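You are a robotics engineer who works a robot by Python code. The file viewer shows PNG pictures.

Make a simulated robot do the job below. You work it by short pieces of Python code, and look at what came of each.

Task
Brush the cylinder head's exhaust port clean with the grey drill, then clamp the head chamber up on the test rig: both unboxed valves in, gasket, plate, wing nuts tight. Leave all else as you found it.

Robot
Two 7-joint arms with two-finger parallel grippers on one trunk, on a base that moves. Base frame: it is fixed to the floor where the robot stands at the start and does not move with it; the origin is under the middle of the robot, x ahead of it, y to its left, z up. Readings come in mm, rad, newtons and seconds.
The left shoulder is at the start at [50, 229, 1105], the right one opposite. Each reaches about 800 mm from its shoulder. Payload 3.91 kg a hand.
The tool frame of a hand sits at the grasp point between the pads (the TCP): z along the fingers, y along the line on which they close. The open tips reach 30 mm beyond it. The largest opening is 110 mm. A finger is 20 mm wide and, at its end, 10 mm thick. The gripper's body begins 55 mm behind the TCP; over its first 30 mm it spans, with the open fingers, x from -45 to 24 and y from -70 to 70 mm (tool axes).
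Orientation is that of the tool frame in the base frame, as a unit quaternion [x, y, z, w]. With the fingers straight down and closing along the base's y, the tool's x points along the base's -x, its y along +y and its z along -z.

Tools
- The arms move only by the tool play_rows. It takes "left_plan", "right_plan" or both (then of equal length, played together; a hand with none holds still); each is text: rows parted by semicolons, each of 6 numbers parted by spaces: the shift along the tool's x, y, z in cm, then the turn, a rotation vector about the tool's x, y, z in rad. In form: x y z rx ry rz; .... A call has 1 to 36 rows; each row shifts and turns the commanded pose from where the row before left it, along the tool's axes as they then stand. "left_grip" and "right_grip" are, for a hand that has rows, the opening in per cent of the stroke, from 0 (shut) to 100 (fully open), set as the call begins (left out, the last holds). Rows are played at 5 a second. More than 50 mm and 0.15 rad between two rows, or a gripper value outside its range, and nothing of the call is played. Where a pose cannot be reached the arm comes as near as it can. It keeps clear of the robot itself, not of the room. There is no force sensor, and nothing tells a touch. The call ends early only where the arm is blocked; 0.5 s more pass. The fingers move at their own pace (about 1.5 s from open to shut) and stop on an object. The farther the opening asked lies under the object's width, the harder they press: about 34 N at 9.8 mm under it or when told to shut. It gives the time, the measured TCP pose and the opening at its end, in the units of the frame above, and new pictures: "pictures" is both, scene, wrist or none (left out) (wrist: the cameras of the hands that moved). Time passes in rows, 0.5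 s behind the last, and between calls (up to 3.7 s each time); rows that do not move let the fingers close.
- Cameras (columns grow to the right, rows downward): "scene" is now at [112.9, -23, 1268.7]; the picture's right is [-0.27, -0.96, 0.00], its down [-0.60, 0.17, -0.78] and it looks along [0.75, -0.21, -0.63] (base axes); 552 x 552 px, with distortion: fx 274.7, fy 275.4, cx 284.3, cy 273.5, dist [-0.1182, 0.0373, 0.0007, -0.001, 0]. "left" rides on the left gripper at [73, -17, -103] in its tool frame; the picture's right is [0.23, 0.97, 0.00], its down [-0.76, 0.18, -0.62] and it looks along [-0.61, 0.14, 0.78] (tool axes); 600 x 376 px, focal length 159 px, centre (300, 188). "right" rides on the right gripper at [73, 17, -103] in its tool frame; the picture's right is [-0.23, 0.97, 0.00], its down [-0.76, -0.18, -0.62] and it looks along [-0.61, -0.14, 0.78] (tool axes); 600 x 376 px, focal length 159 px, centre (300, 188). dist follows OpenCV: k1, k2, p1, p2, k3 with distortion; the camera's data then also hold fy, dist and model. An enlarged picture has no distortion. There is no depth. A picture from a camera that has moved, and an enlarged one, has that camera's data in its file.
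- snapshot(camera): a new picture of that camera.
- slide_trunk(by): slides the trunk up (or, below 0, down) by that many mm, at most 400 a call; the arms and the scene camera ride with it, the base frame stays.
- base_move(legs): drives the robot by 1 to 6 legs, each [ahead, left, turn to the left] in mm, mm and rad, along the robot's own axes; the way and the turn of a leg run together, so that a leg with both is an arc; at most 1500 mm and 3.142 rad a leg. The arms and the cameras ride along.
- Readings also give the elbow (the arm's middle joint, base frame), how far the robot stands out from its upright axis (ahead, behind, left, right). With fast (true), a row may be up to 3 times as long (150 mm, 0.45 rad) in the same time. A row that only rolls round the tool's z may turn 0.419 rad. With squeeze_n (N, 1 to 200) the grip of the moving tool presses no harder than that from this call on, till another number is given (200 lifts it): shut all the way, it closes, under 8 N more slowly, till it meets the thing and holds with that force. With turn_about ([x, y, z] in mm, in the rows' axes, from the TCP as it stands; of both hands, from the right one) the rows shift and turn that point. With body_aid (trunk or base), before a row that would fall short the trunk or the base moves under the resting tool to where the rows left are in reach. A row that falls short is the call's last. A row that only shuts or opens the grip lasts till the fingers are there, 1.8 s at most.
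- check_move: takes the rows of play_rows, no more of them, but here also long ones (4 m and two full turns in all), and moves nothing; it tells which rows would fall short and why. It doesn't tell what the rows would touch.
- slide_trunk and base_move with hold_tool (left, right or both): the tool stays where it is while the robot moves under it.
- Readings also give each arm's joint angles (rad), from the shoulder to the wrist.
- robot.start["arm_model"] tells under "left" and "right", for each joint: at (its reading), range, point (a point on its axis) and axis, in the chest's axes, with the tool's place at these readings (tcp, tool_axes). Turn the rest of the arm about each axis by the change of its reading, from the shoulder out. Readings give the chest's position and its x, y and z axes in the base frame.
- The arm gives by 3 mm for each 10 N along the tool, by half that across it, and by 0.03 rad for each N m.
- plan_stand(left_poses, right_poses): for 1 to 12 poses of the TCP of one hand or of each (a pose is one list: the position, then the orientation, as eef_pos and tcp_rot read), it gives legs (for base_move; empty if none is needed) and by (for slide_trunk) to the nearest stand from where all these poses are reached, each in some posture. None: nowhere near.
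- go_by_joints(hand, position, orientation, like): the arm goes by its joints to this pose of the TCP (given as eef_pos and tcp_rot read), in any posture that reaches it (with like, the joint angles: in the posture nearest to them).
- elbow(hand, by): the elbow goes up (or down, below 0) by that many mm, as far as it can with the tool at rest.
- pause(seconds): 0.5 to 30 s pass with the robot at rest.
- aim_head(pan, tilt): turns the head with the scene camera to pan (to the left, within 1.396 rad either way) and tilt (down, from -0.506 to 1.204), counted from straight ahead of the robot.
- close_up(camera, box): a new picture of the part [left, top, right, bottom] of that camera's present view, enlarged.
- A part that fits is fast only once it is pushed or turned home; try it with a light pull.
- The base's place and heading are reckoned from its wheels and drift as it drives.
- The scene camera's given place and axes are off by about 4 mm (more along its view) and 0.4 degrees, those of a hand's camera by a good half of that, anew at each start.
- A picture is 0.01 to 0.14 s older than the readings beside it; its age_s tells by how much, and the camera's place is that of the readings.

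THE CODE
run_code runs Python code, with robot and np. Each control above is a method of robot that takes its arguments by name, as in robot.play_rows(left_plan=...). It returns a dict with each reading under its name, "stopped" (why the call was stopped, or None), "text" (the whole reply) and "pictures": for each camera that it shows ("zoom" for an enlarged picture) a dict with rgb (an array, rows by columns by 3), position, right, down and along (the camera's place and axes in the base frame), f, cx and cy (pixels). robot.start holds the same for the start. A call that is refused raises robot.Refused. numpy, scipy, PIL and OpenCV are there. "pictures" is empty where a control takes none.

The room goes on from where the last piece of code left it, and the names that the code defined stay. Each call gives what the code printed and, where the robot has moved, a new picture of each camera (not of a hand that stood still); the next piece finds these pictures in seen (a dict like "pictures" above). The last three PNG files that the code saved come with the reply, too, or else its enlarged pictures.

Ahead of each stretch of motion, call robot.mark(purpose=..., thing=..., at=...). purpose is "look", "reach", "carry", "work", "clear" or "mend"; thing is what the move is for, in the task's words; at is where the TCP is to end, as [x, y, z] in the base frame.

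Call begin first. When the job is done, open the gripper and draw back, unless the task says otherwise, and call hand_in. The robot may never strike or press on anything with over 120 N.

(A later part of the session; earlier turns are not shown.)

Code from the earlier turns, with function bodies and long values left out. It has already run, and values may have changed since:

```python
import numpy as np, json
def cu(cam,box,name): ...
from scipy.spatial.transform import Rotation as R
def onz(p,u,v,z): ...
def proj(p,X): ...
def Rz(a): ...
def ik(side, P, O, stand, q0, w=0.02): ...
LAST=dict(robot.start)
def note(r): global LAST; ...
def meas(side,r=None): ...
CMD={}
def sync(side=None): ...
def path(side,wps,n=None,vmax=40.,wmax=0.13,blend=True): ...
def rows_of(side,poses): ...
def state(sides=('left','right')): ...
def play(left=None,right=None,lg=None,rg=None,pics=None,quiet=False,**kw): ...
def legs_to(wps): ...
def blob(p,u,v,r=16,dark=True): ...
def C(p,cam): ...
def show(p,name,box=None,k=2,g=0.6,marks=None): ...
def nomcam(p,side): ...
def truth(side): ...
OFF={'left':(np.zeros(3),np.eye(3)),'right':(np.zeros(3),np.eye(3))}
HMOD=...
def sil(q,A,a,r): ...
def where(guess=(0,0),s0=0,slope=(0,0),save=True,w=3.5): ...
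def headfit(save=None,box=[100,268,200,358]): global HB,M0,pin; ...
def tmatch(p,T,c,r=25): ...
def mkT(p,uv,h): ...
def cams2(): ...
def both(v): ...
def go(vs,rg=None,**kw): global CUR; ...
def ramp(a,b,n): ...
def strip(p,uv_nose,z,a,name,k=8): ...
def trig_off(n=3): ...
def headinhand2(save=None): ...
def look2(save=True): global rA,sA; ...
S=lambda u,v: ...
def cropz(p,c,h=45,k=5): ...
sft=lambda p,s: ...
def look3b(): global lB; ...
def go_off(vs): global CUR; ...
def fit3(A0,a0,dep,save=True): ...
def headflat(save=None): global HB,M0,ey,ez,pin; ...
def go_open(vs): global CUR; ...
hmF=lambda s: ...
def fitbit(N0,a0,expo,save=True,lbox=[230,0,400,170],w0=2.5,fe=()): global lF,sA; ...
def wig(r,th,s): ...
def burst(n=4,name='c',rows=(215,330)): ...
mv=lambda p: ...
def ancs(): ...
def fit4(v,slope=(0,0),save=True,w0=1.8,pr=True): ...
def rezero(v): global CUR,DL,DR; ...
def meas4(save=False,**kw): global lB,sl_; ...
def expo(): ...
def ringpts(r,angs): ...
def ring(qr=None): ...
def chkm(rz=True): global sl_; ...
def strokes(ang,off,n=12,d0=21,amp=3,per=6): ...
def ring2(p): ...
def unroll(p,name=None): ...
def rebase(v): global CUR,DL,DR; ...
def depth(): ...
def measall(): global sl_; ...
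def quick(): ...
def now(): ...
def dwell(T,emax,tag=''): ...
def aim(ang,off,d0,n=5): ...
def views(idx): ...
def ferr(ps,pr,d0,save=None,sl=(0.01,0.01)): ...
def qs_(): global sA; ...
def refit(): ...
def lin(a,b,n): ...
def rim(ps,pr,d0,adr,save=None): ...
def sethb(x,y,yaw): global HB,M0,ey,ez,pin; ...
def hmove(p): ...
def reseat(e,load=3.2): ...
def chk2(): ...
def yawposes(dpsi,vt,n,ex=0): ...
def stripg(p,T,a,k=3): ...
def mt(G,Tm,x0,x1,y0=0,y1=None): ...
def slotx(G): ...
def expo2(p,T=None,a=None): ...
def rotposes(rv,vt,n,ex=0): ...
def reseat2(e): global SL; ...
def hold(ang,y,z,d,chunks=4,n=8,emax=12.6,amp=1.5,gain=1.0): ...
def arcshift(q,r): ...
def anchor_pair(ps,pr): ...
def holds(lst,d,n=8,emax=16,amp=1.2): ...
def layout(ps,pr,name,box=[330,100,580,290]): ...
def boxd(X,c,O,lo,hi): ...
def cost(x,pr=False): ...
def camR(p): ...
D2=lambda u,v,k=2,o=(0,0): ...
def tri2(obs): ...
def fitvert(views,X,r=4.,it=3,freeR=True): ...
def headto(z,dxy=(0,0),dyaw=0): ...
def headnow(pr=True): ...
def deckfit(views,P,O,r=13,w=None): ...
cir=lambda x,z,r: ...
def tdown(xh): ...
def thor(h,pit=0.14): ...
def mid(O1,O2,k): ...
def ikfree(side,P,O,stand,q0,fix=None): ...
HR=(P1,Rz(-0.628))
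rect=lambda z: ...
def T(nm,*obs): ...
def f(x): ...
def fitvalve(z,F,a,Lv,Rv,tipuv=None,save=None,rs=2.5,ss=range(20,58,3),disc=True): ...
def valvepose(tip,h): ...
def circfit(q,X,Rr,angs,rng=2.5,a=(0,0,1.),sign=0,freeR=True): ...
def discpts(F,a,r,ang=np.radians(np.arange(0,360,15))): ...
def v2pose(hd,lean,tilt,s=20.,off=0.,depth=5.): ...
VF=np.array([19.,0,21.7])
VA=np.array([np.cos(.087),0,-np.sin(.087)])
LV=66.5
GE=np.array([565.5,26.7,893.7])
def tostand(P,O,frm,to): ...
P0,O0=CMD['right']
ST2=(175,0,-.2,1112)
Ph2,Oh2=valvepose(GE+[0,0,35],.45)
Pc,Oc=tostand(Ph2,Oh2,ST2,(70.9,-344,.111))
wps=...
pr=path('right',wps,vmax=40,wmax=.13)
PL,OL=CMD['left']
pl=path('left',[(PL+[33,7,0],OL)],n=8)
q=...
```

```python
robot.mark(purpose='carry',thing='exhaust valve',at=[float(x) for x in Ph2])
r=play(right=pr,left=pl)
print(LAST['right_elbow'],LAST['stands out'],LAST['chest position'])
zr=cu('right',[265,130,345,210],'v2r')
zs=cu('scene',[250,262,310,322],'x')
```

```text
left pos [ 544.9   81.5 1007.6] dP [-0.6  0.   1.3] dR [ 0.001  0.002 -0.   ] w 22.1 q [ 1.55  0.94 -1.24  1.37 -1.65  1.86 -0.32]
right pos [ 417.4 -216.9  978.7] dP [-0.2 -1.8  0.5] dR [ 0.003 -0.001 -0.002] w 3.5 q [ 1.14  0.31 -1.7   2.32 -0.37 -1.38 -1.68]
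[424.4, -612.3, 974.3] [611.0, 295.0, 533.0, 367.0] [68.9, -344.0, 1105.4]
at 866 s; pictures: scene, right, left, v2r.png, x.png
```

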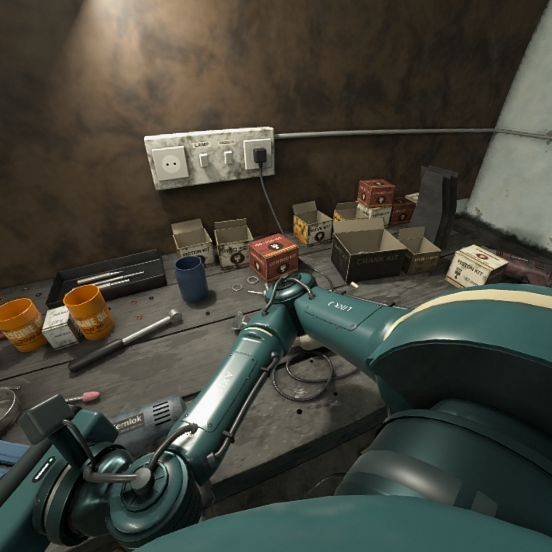

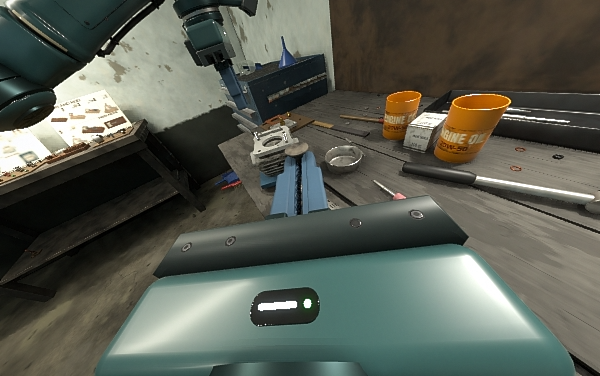

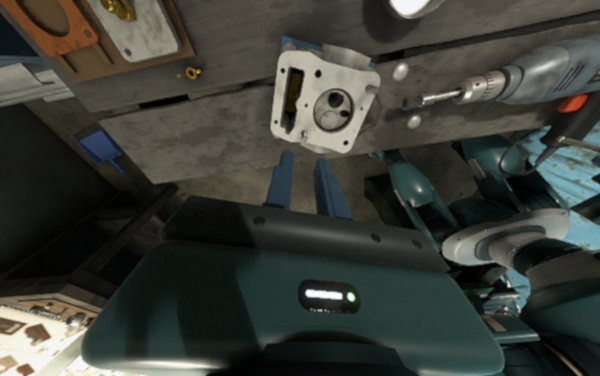

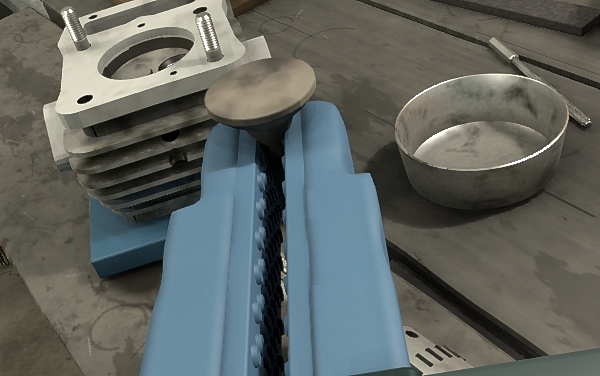

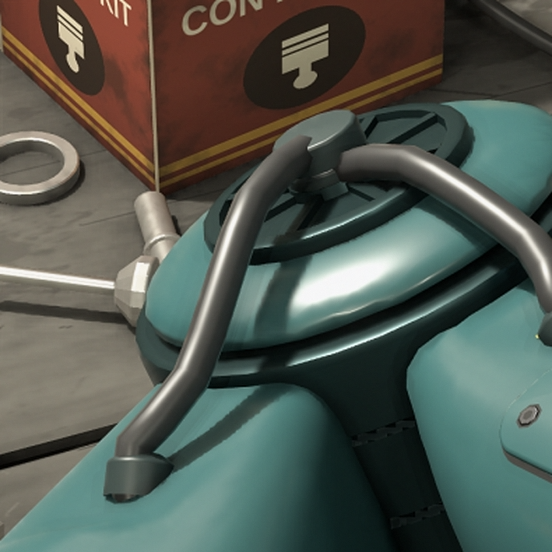

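```python
lg=legs_to([(175,0,-.2)]);print(lg)
r=note(robot.base_move(legs=lg,hold_tool='left'));print(r['text'])
sync();OFF['left']=(np.zeros(3),np.eye(3));OFF['right']=(np.zeros(3),np.eye(3))
```

```text
[[89.05244820297683, 349.6979689608571, -0.311]]
clock: 874.1
left_eef_pos: [543.5, 83.3, 1007.1]
left_tcp_rot: [0.952, -0.306, 0.012, 0.0]
left_gripper_width: 22.1
left_joint angles: [1.536, 0.784, -1.206, 2.182, -1.412, 1.855, 0.983]
left_elbow: [530.7, 372.6, 1106.8]
right_eef_pos: [543.4, 17.0, 979.4]
right_tcp_rot: [0.717, 0.166, 0.66, -0.154]
right_gripper_width: 3.5
right_joint angles: [1.131, 0.309, -1.705, 2.313, -0.386, -1.374, -1.677]
right_elbow: [430.1, -361.5, 976.6]
trunk travel left (down, up): [-328.0, 175.0]
robot x, y, heading: [174.0, -0.3, -0.196]
stands out: [445.0, 295.0, 502.0, 368.0]
chest position: [172.4, -0.3, 1108.7]
chest axes: [[0.9818, -0.19, 0.0002], [0.19, 0.9818, -0.0001], [-0.0002, 0.0001, 1.0]]
head pan, tilt: [-0.752, 0.618]
at 874 s; pictures: scene, right
```

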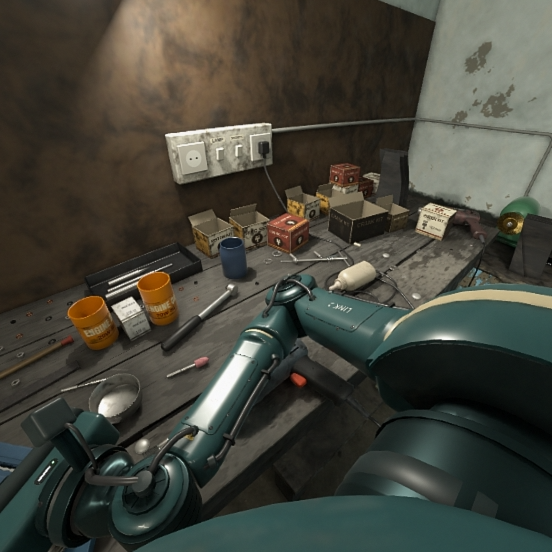

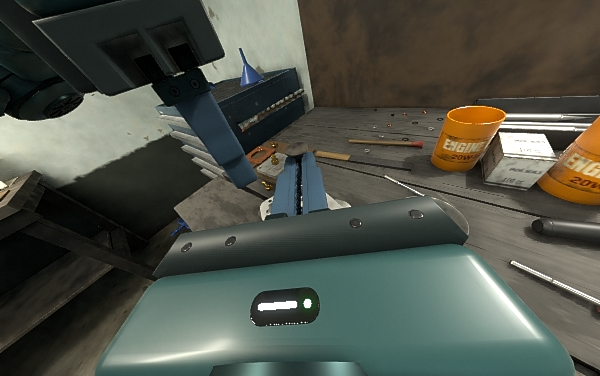

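```python
STAND=(172.4,-.3,-.191,1108.7)
robot.mark(purpose='look',thing='test rig',at=[float(x) for x in CMD['right'][0]])
r=note(robot.aim_head(pan=.55,tilt=.78))
zl=cu('left',[255,50,405,200],'v2l');ql=C(zl,'left')
zr=cu('right',[270,130,330,190],'v2r')
```

```text
at 876 s; pictures: scene, v2l.png, v2r.png
```

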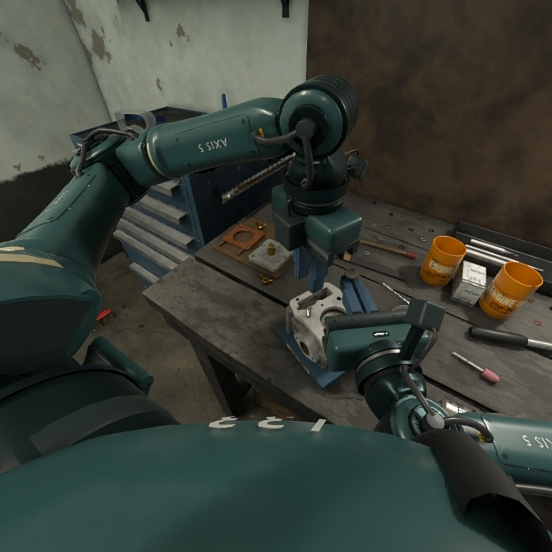

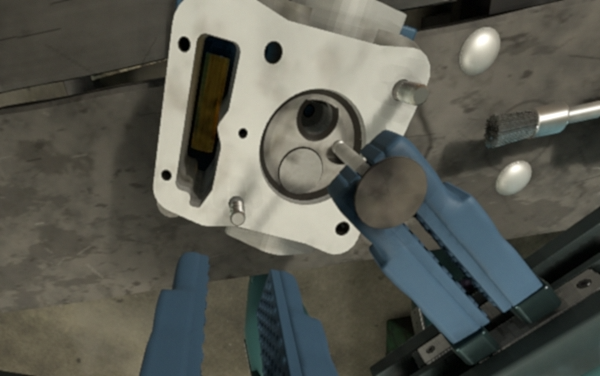

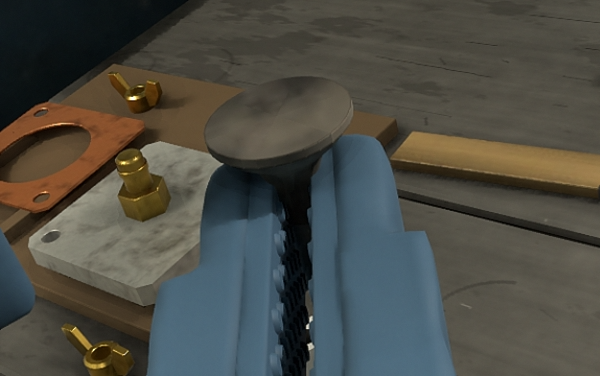

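```python
Pd,Od,e=deckfit([(zl,ql,('nr','fl','sn','sf','mid'))],*HR,r=16,w=np.array([0,0,3,300,300,0.]))
print(Pd,R.from_matrix(Od).as_rotvec(),e)
ge=Pd+Od@np.array([13.1,0,0]);print(ge)
zl2=cu('left',[320,80,390,150],'v2l2');ql2=C(zl2,'left')
zs=cu('scene',[310,255,390,335],'v2s');qs=C(zs,'scene')
Pt,Ot=truth('right');Pm,Om=meas('right');print(Pt,Pm)
qn=C(nomcam(zr,'right'),'right')
X,Rr,e,pts=circfit(qn,VF+[0,0,0.],10,np.arange(0,360,10),2.0,a=VA+[0,1e-3,0]) if 0 else (None,)*4
show(ql2,'a',None,2,.5,[discpts(Pt+Ot@VF,Ot@VA,10),np.array([Pt+Ot@(VF-LV*VA)]),np.array([ge+[0,0,-37]])])
show(qs,'b',None,2,.5,[discpts(Pt+Ot@VF,Ot@VA,10),np.array([Pt+Ot@(VF-LV*VA)])])
show(qn,'c',None,2,.5,[discpts(VF,VA,10),np.array([VF-LV*VA])])
```

```text
[557.197  33.863 893.716] [ 0.001 -0.001 -0.627] 2.2825292248691333
[567.808  26.181 893.725]
[542.815  16.753 979.629] [543.6  16.9 979.3]
at 876 s; pictures: a.png, b.png, c.png
```

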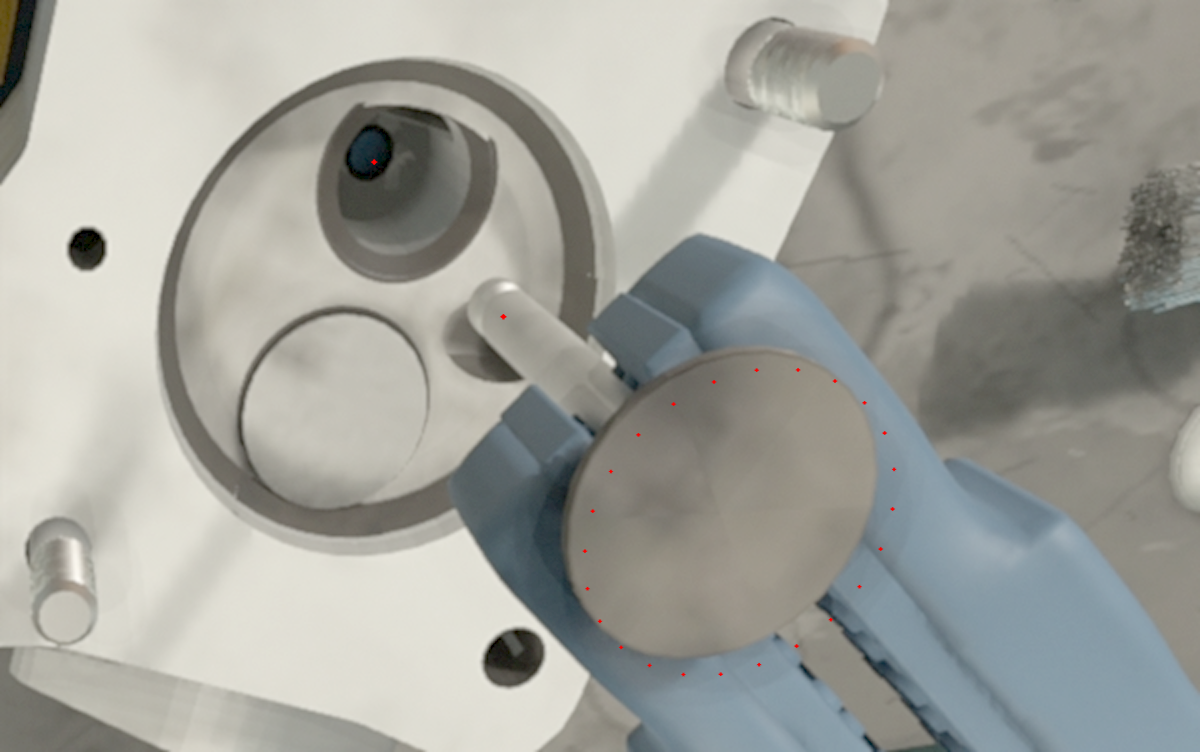

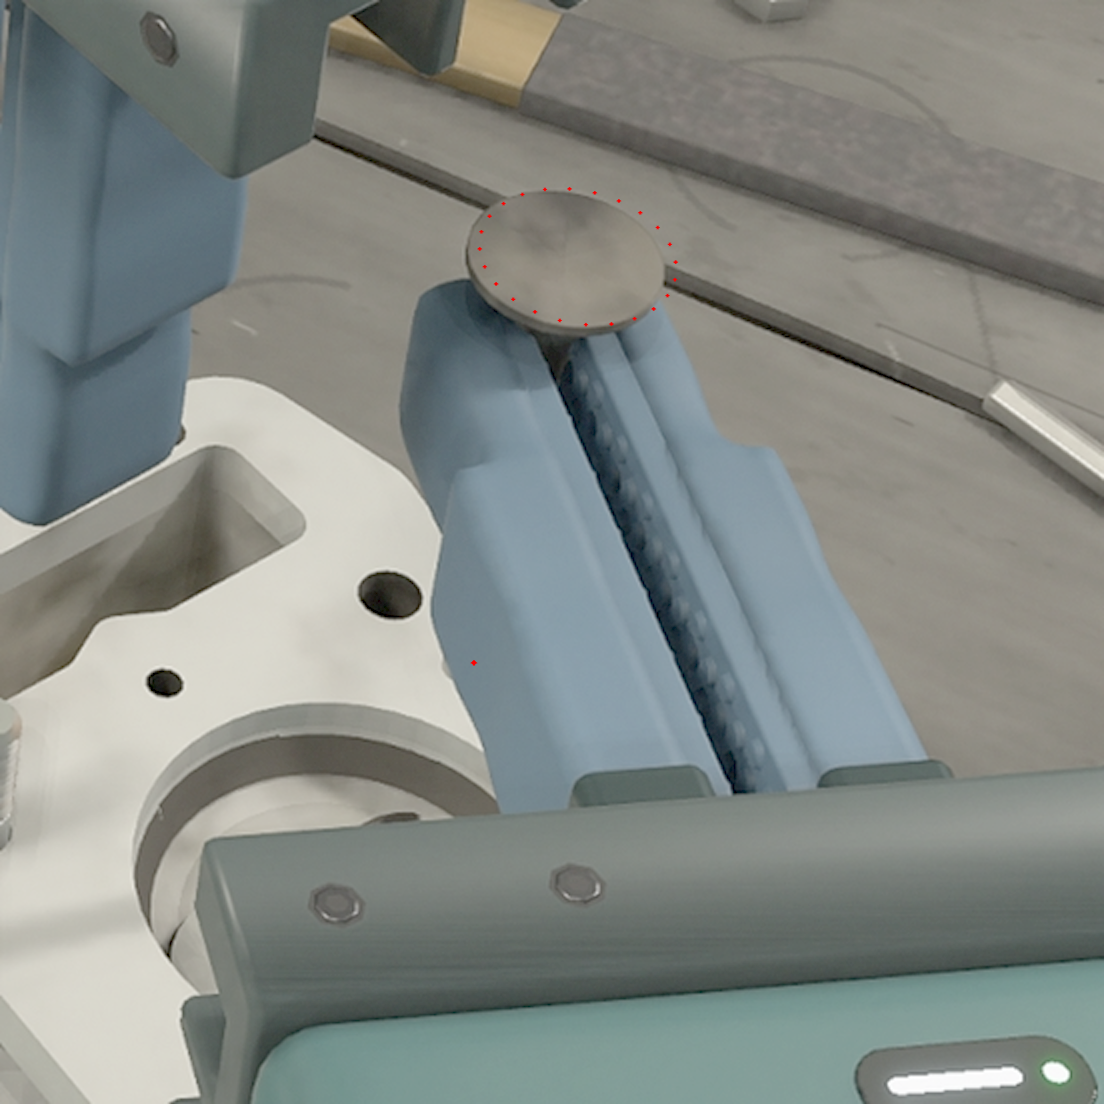

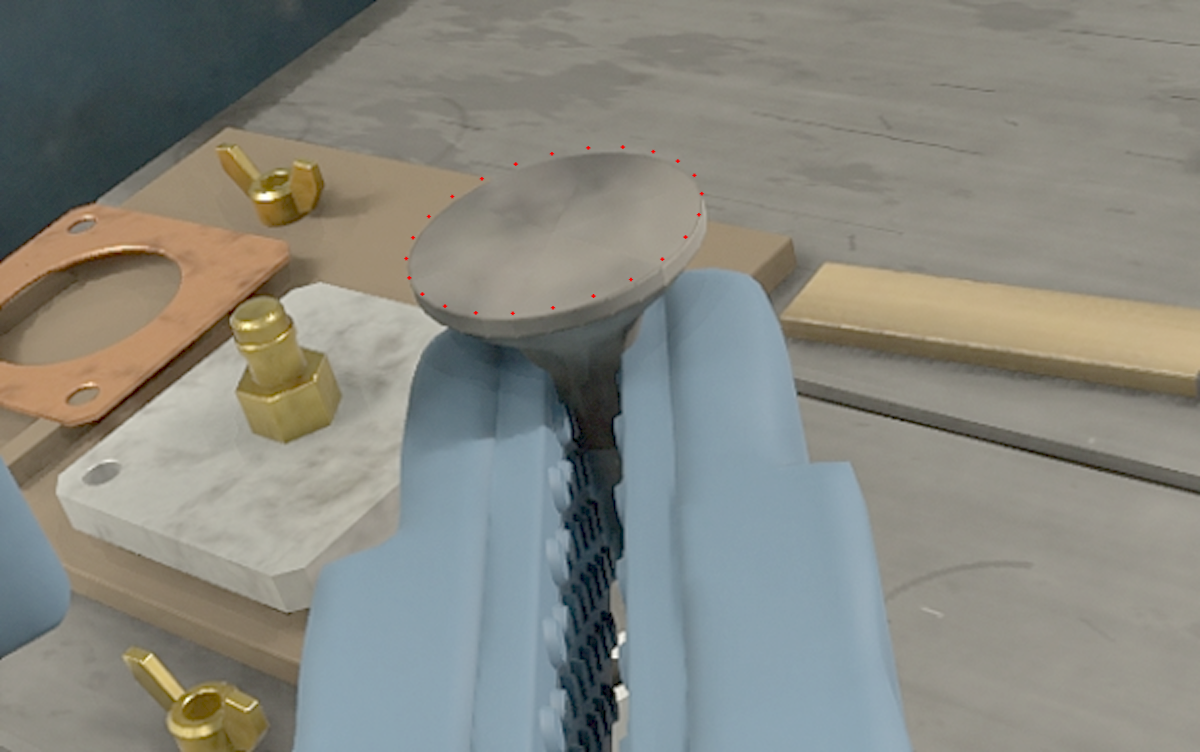

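```python
for k in ('nr','fl','sn','sf','mid'):
    u=proj(ql,Pd+Od@np.array(HMOD[k],float));print(k,u.round(1),np.round(blob(zl,*u,16),1))
Pd,Od,e=deckfit([(zl,ql,('nr','fl','sn','sf','mid'))],Pd,Od,r=12,w=np.array([0,0,3,300,300,0.]));print(Pd,R.from_matrix(Od).as_rotvec(),e)
ge=Pd+Od@np.array([13.1,0,0]);print(ge,onz(ql2,*D2(369,152),856.7))
VF=np.array([18.6,0,21.6]);Fw=(Pt+Pm)/2+Ot@VF;print(Fw)
X,Rr,e,pts=circfit(ql2,onz(ql2,*D2(722,503),Fw[2]),10,np.arange(0,360,10),1.0);print(X,Rr,e)
for z in (Fw[2]-66.5,Fw[2]-65): print(onz(ql2,*D2(497,311),z))
show(ql2,'a',None,2,.5,[pts,np.array([ge+[0,0,-37]])])
```

```text
nr [343.3 229.7] [342.  228.1  13.3]
fl [274.4  53.6] [272.8  52.1  20.1]
sn [167.1 176.2] [165.9 174.7   9.9]
sf [185.1  45.1] [183.8  43.8  13.3]
mid [243.9 134.3] [242.5 132.8   9. ]
[557.998  34.249 893.634] [ 0.001 -0.001 -0.626] 0.21648948574927537
[568.611  26.57  893.646] [569.089  26.452 856.7  ]
[563.964  26.905 996.202]
[565.093  27.645 996.202] 9.939783703063638 0.07530614163058652
[564.351  27.506 929.702]
[564.769  27.754 931.202]
at 876 s; pictures: a.png
```

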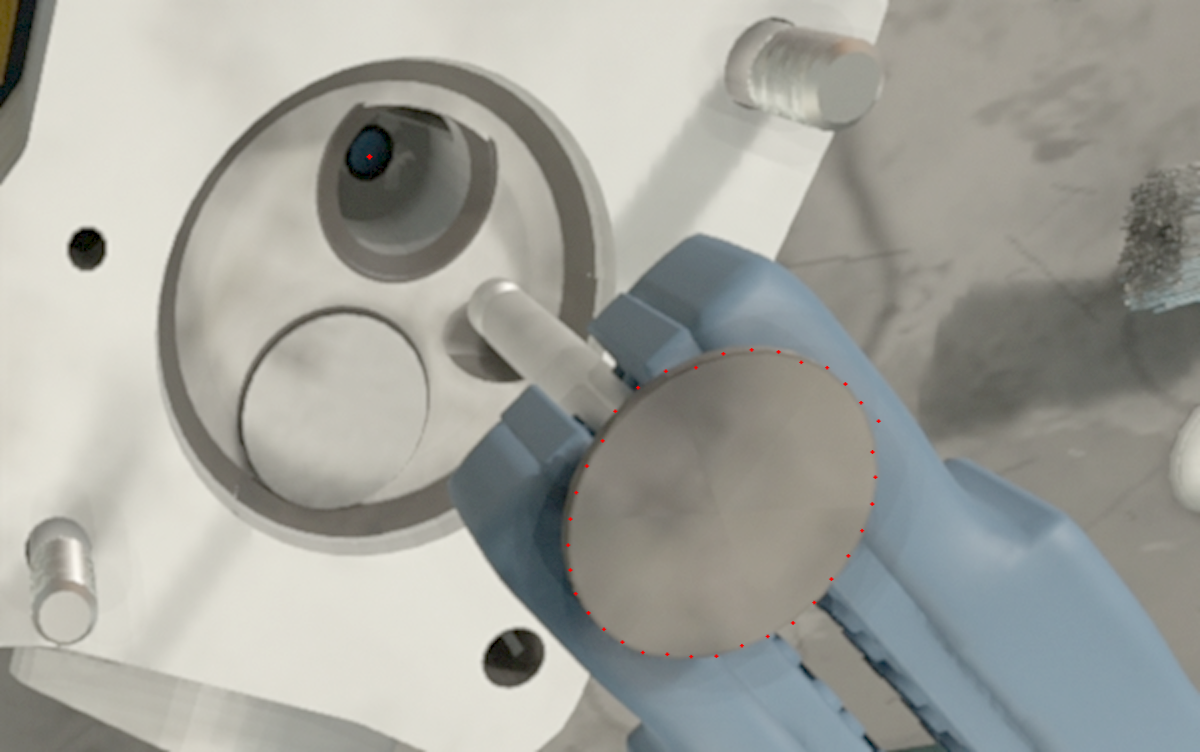

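```python
HR=(Pd.copy(),Rz(-.626))
robot.mark(purpose='carry',thing='exhaust valve',at=[548.,16.,908.])
r=note(robot.elbow(hand='right',by=40));print(r.get('stopped'),LAST['right_elbow']);state(['right'])
Pm2,Om2=meas('right');print(Pm2-Pm)
```

```text
None [449.3, -356.7, 1020.0]
right pos [543.6  16.9 979.4] dP [ 0.2 -0.1  0. ] dR [ 0.    -0.001  0.   ] w 3.5 q [ 1.29  0.28 -1.83  2.31 -0.35 -1.43 -1.52]
[0.  0.  0.1]
at 877 s; pictures: scene
```

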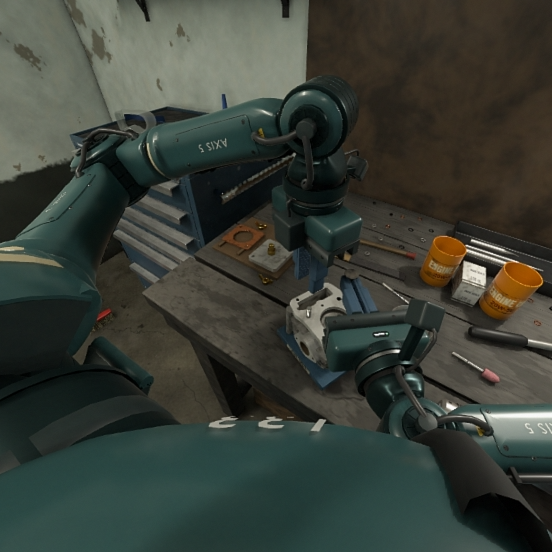

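```python
P0,O0=CMD['right']
r=play(right=path('right',[(P0+[4.4,-1.0,-20],O0),(P0+[4.4,-1.0,-59],O0)],n=8));print(LAST['right_elbow'])
def lookv():
    global zl2,ql2
    zl2=cu('left',[315,80,375,130],'v2l2');ql2=C(zl2,'left')
    Pt,Ot=truth('right');Pm,Om=meas('right');Fw=(Pt+Pm)/2+Ot@VF
    X,Rr,e,pts=circfit(ql2,Fw+[1,.7,0],10,np.arange(0,360,10),2.0);print('hand face',Fw,'seen',X,Rr,e)
    g_,Rg,e,p2=circfit(ql2,[569.0,26.45,856.7],3.1,np.arange(0,360,20),.8);print('mouth',g_,Rg,e)
    show(ql2,'a',None,2,.5,[pts,discpts(X-[0,0,66.5],[0,0,1.],2.5)]);return X
X=lookv()
```

```text
right pos [548.1  15.6 919.8] dP [ 0.3 -0.4 -0.6] dR [-0.    -0.    -0.003] w 3.5 q [ 1.2   0.28 -1.95  2.2  -0.52 -1.37 -1.44]
[439.8, -353.1, 990.8]
hand face [568.349  26.241 937.042] seen [569.085  26.309 937.042] 9.91507912106159 0.06760817193645279
mouth [568.809  26.313 856.7  ] 3.2129061877853538 0.09921591501384766
at 879 s; pictures: scene, right, v2l2.png, a.png
```

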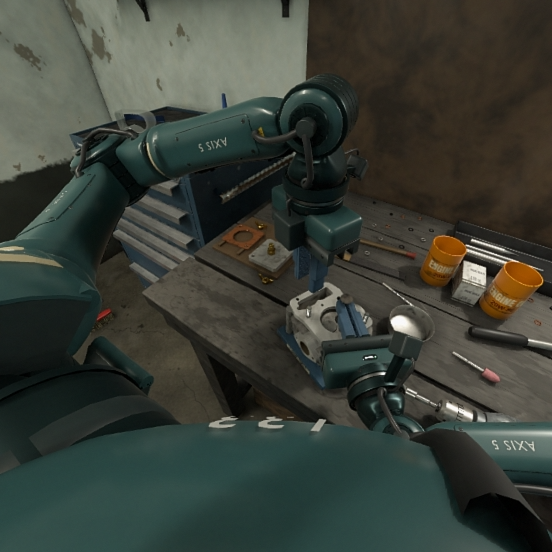

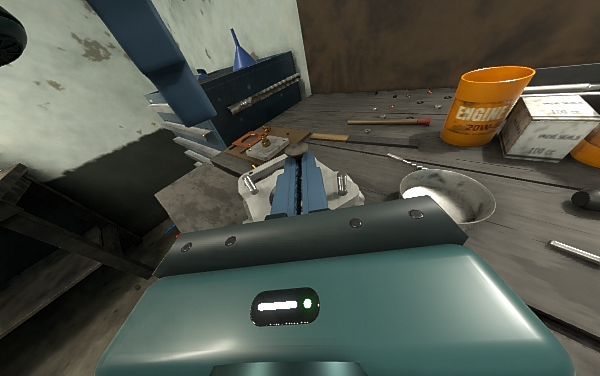

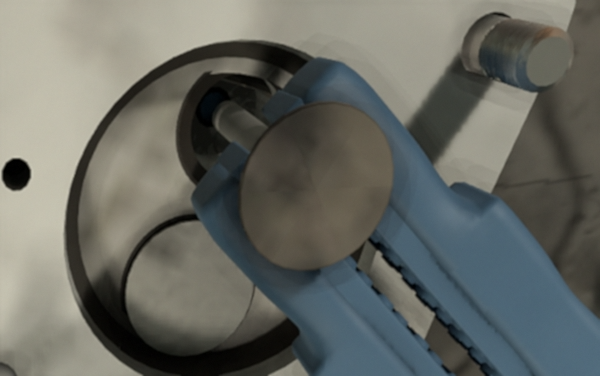

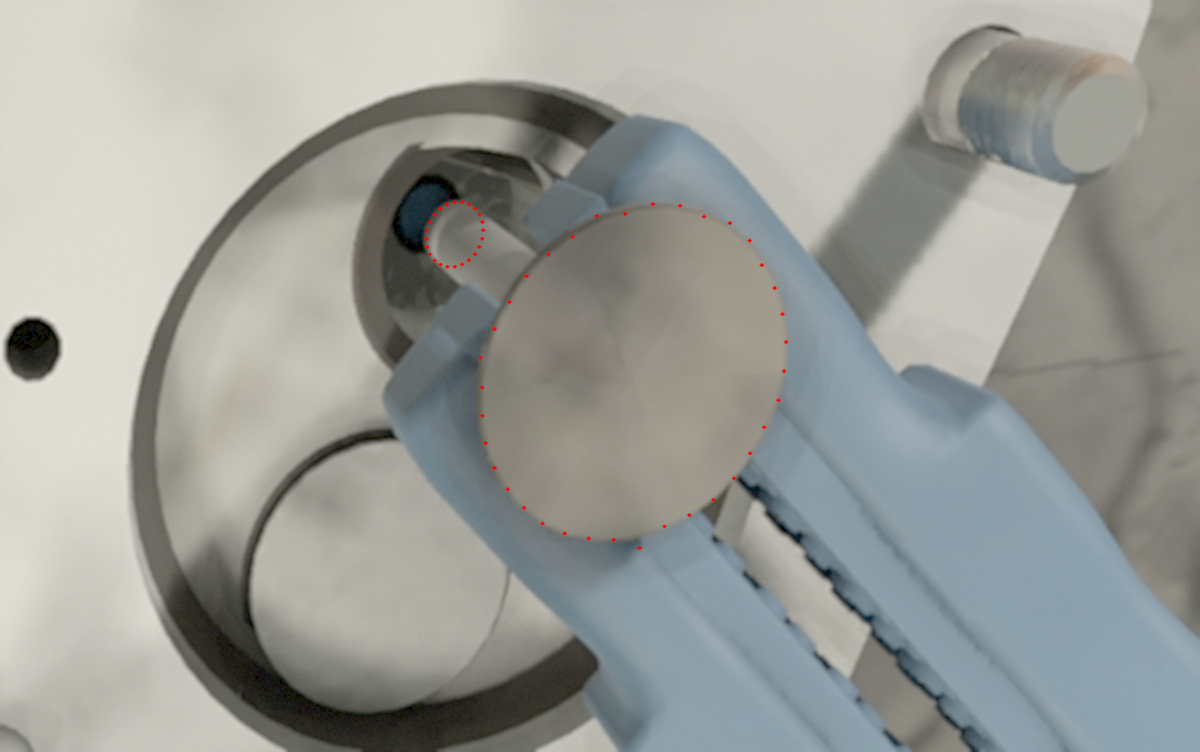

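```python
P0,O0=CMD['right']
r=play(right=path('right',[(P0+[-.1,0,-13],O0)],n=4))
X=lookv()
```

```text
right pos [547.1  16.  907.6] dP [-0.6  0.   0.2] dR [-0.  0. -0.] w 3.5 q [ 1.18  0.28 -1.96  2.17 -0.56 -1.36 -1.42]
hand face [567.652  26.821 924.372] seen [568.813  26.925 924.372] 9.850142057883293 0.04220026504546446
mouth [568.592  26.778 856.7  ] 2.631507848941557 0.06743792409721068
at 880 s; pictures: scene, right, v2l2.png, a.png
```

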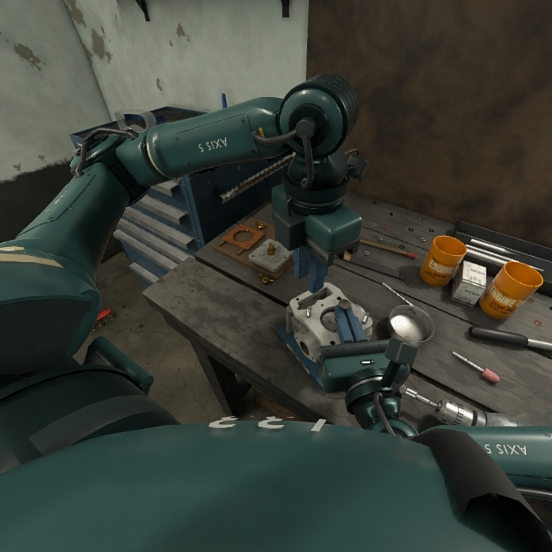

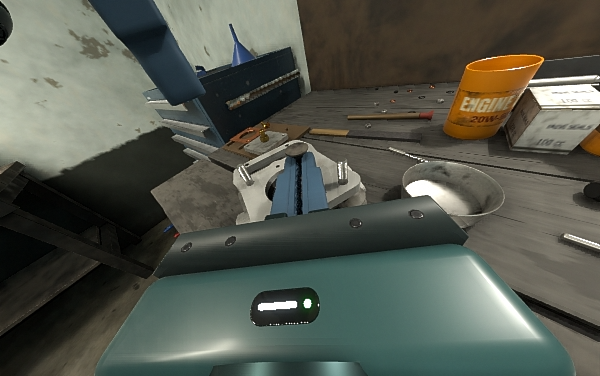

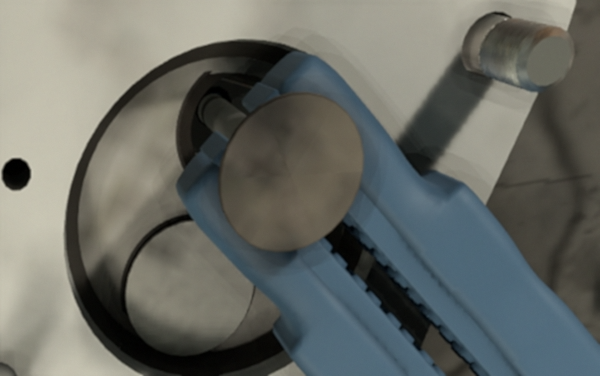

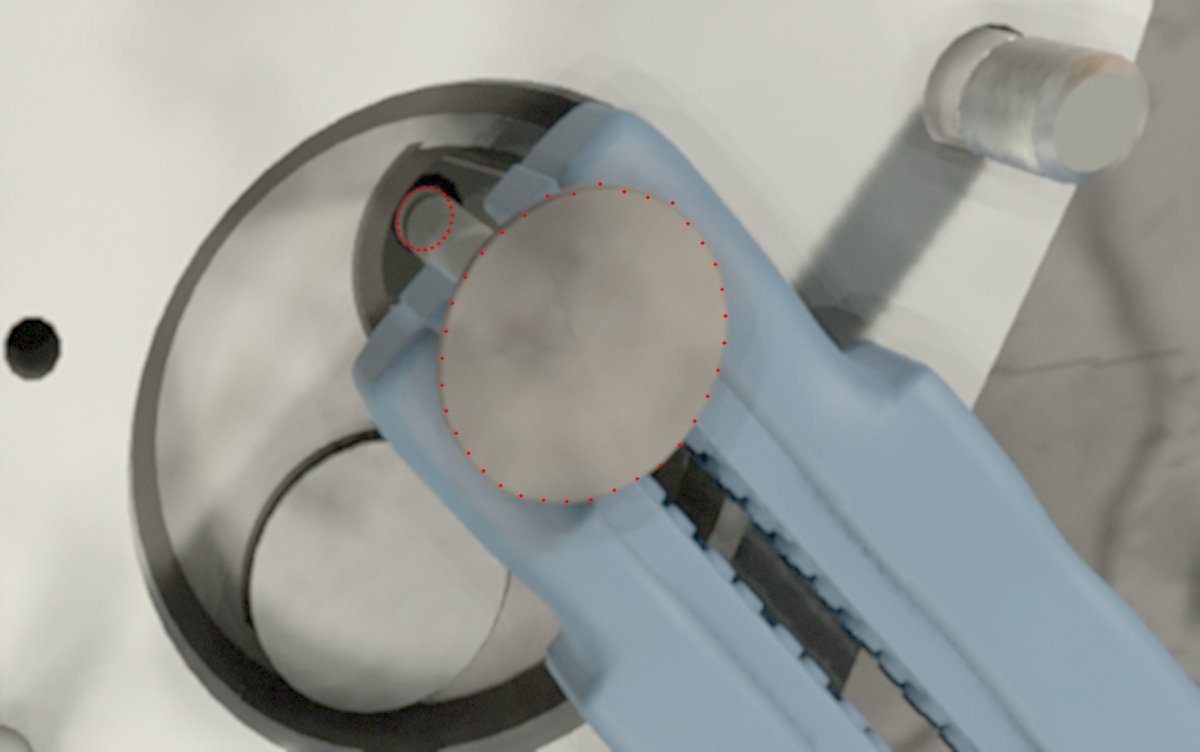

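```python
P0,O0=CMD['right']
robot.mark(purpose='clear',thing='exhaust valve',at=[float(x) for x in P0])
r=play(right=[(P0,O0)],rg=11,squeeze_n=200)
zl2=cu('left',[315,80,375,130],'v2l2');ql2=C(zl2,'left');show(ql2,'a',None,2,.5)
zr=cu('right',[270,135,330,195],'v2r')
```

```text
right pos [547.1  15.9 907.7] dP [-0.6 -0.1  0.3] dR [-0.     0.001  0.   ] w 11.7 q [ 1.18  0.28 -1.96  2.17 -0.56 -1.36 -1.42]
at 881 s; pictures: scene, right, v2l2.png, a.png, v2r.png
```

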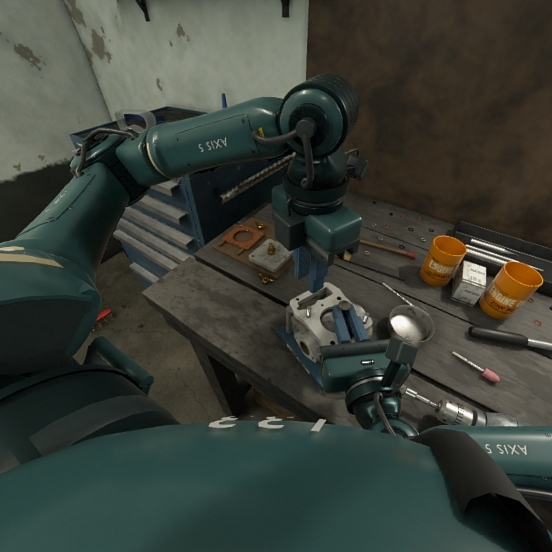

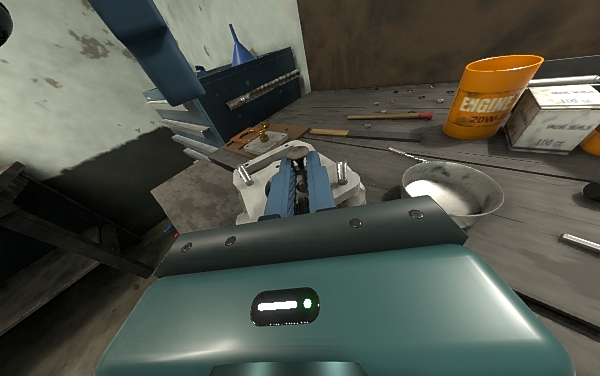

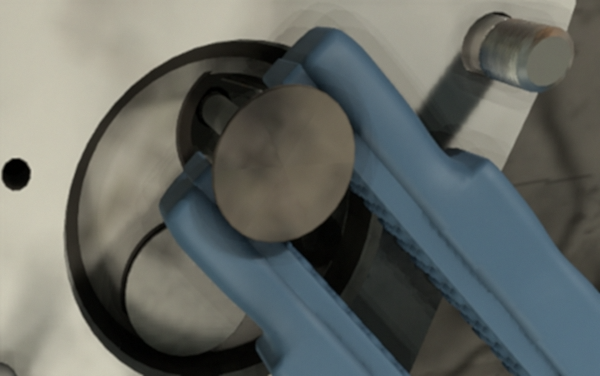

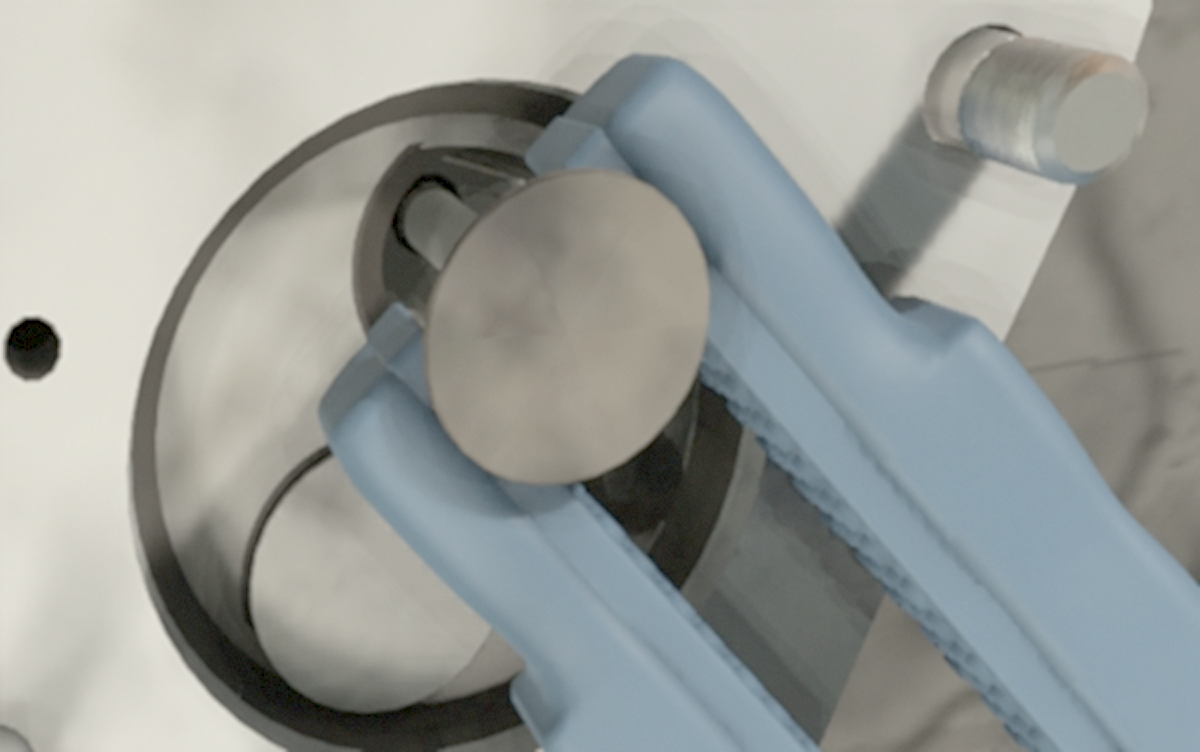

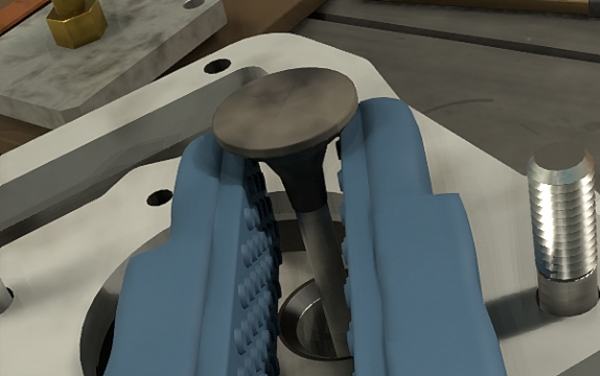

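```python
r=play(right=[(P0,O0)],rg=22.5)
zl2=cu('left',[315,80,375,130],'v2l2');ql2=C(zl2,'left');show(ql2,'a',None,2,.5)
zr=cu('right',[270,150,335,210],'v2r')
```

```text
right pos [547.1  15.9 907.7] dP [-0.6 -0.1  0.3] dR [-0.     0.001  0.   ] w 24.5 q [ 1.18  0.28 -1.96  2.17 -0.56 -1.36 -1.42]
at 881 s; pictures: scene, right, v2l2.png, a.png, v2r.png
```

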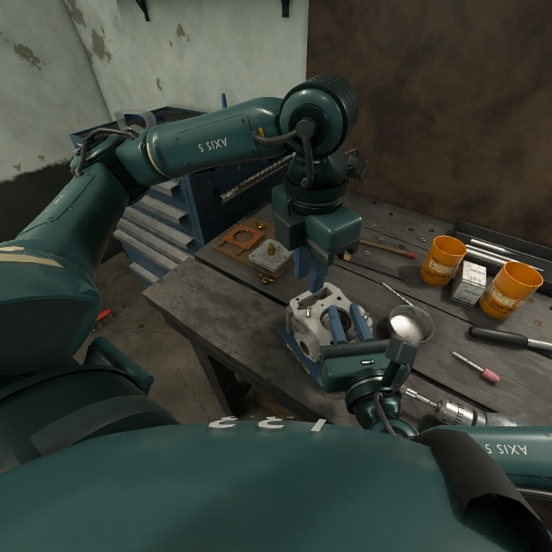

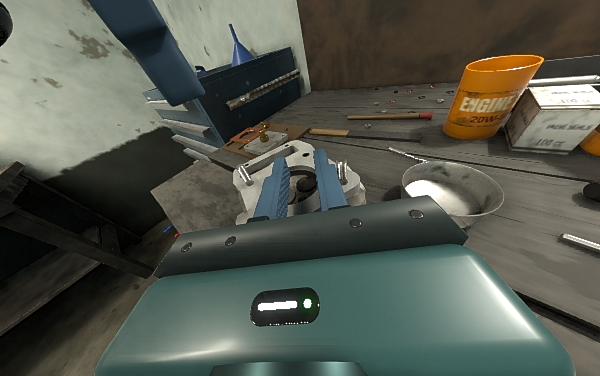

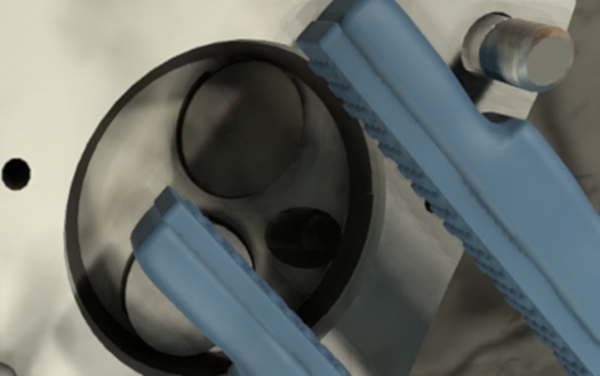

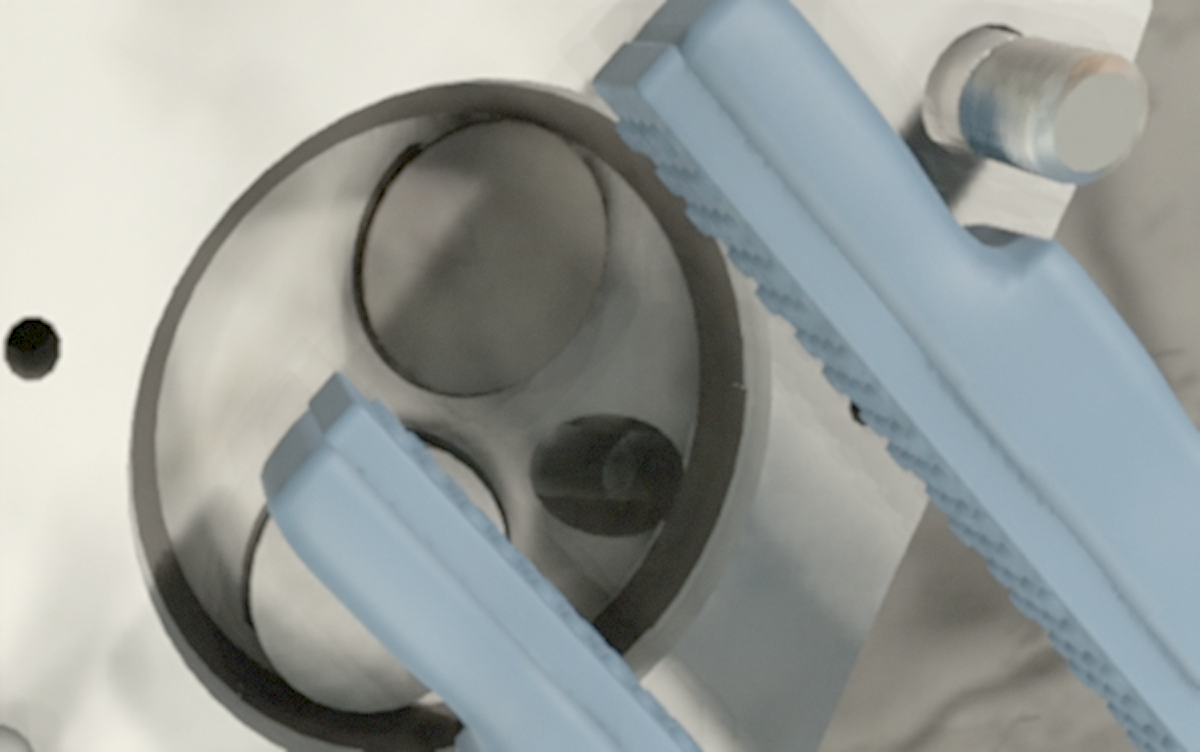

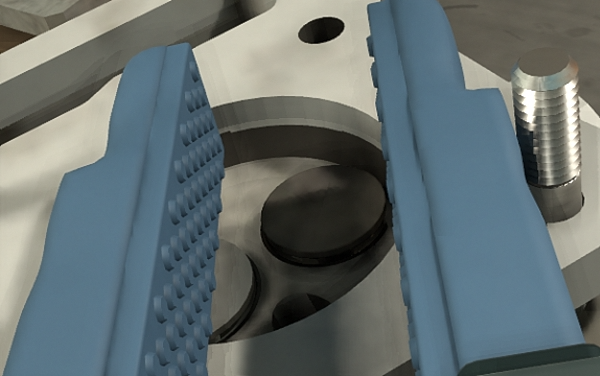

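```python
print(circfit(ql2,[568.8,26.5,885],9.9,np.arange(0,360,10),1.5)[:3])
zs=cu('scene',[215,210,305,300],'bs');qs=C(zs,'scene');show(qs,'a',None,2,.6)
zr=cu('right',[215,110,305,160],'br');qr=C(zr,'right');show(qr,'b',None,2,.6)
zl=cu('left',[0,0,220,138],'bl');ql=C(zl,'left');show(ql,'c',None,2,.6)
```

```text
(array([568.714,  26.546, 885.   ]), np.float64(10.141572406312118), np.float64(0.08545930182714297))
at 881 s; pictures: b.png, bl.png, c.png
```

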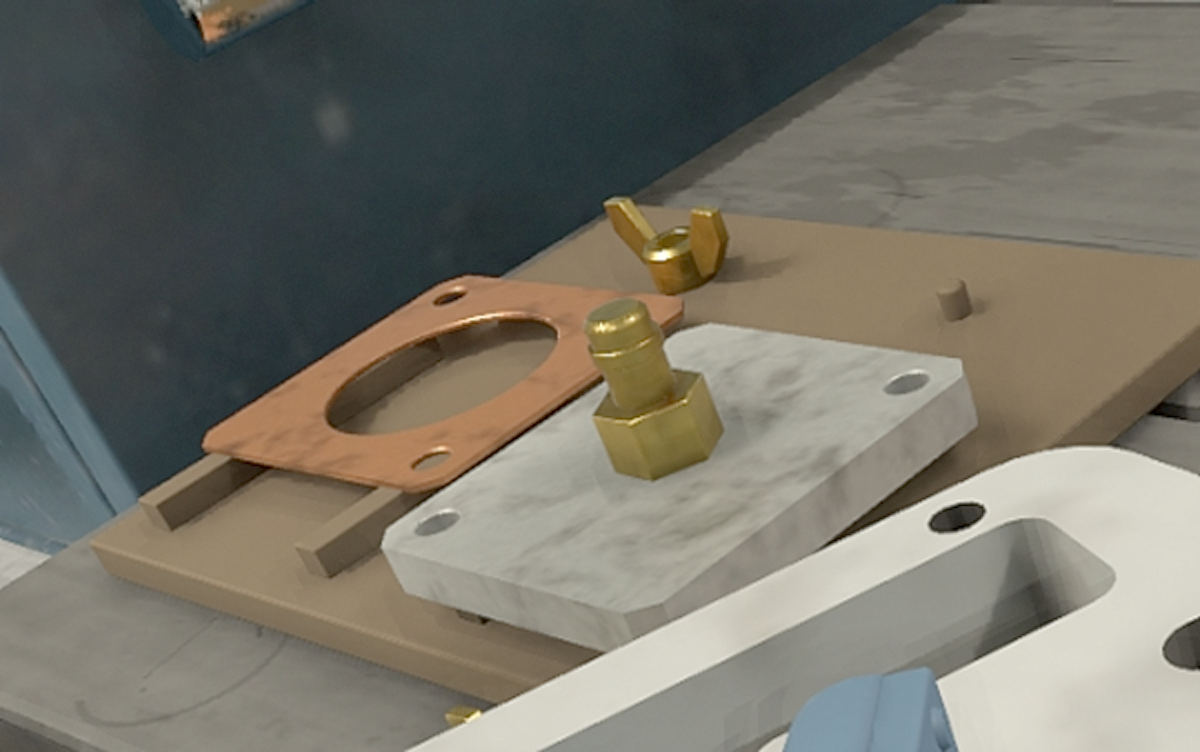

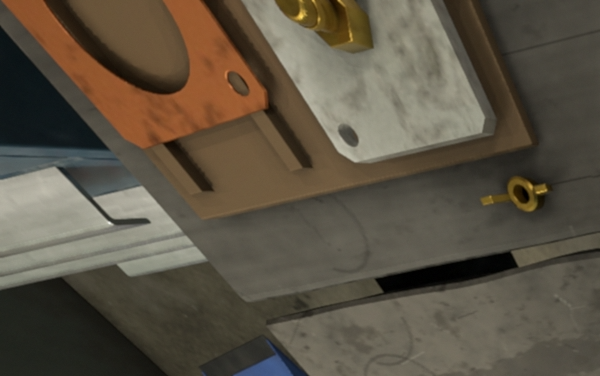

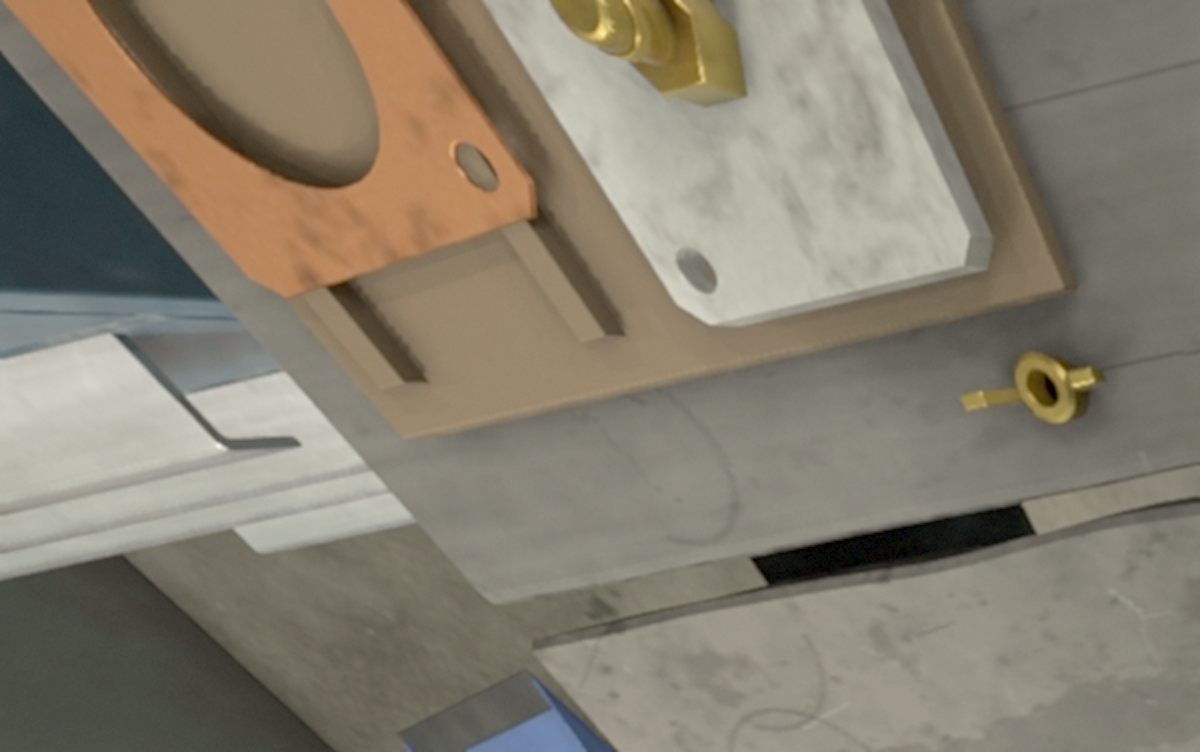

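```python
show(qs,'a',None,2,.6)
pts={'g_hole_near':((431,459),(474,166)),'p_hole_near':((437,522),(697,270)),'rib1_end':((307,549),(596,340)),'board_nl':((90,541),(405,435)),'nip':((617,315),None)}
for k,(a,b) in pts.items():
    if b: print(k,tri2([(qr,D2(*a)),(ql,D2(*b))]))
```

```text
g_hole_near (array([759.967, 303.866, 817.852]), array([ 1.7, -0.4, -0.4,  0.9]))
p_hole_near (array([722.768, 266.505, 826.65 ]), array([ 1.6, -0.3, -0.4,  0.9]))
rib1_end (array([727.751, 312.948, 816.232]), array([ 1.1, -0.2, -0.3,  0.7]))
board_nl (array([737.566, 392.548, 809.908]), array([ 2.5, -0.4, -0.5,  1.6]))
at 881 s; pictures: a.png
```

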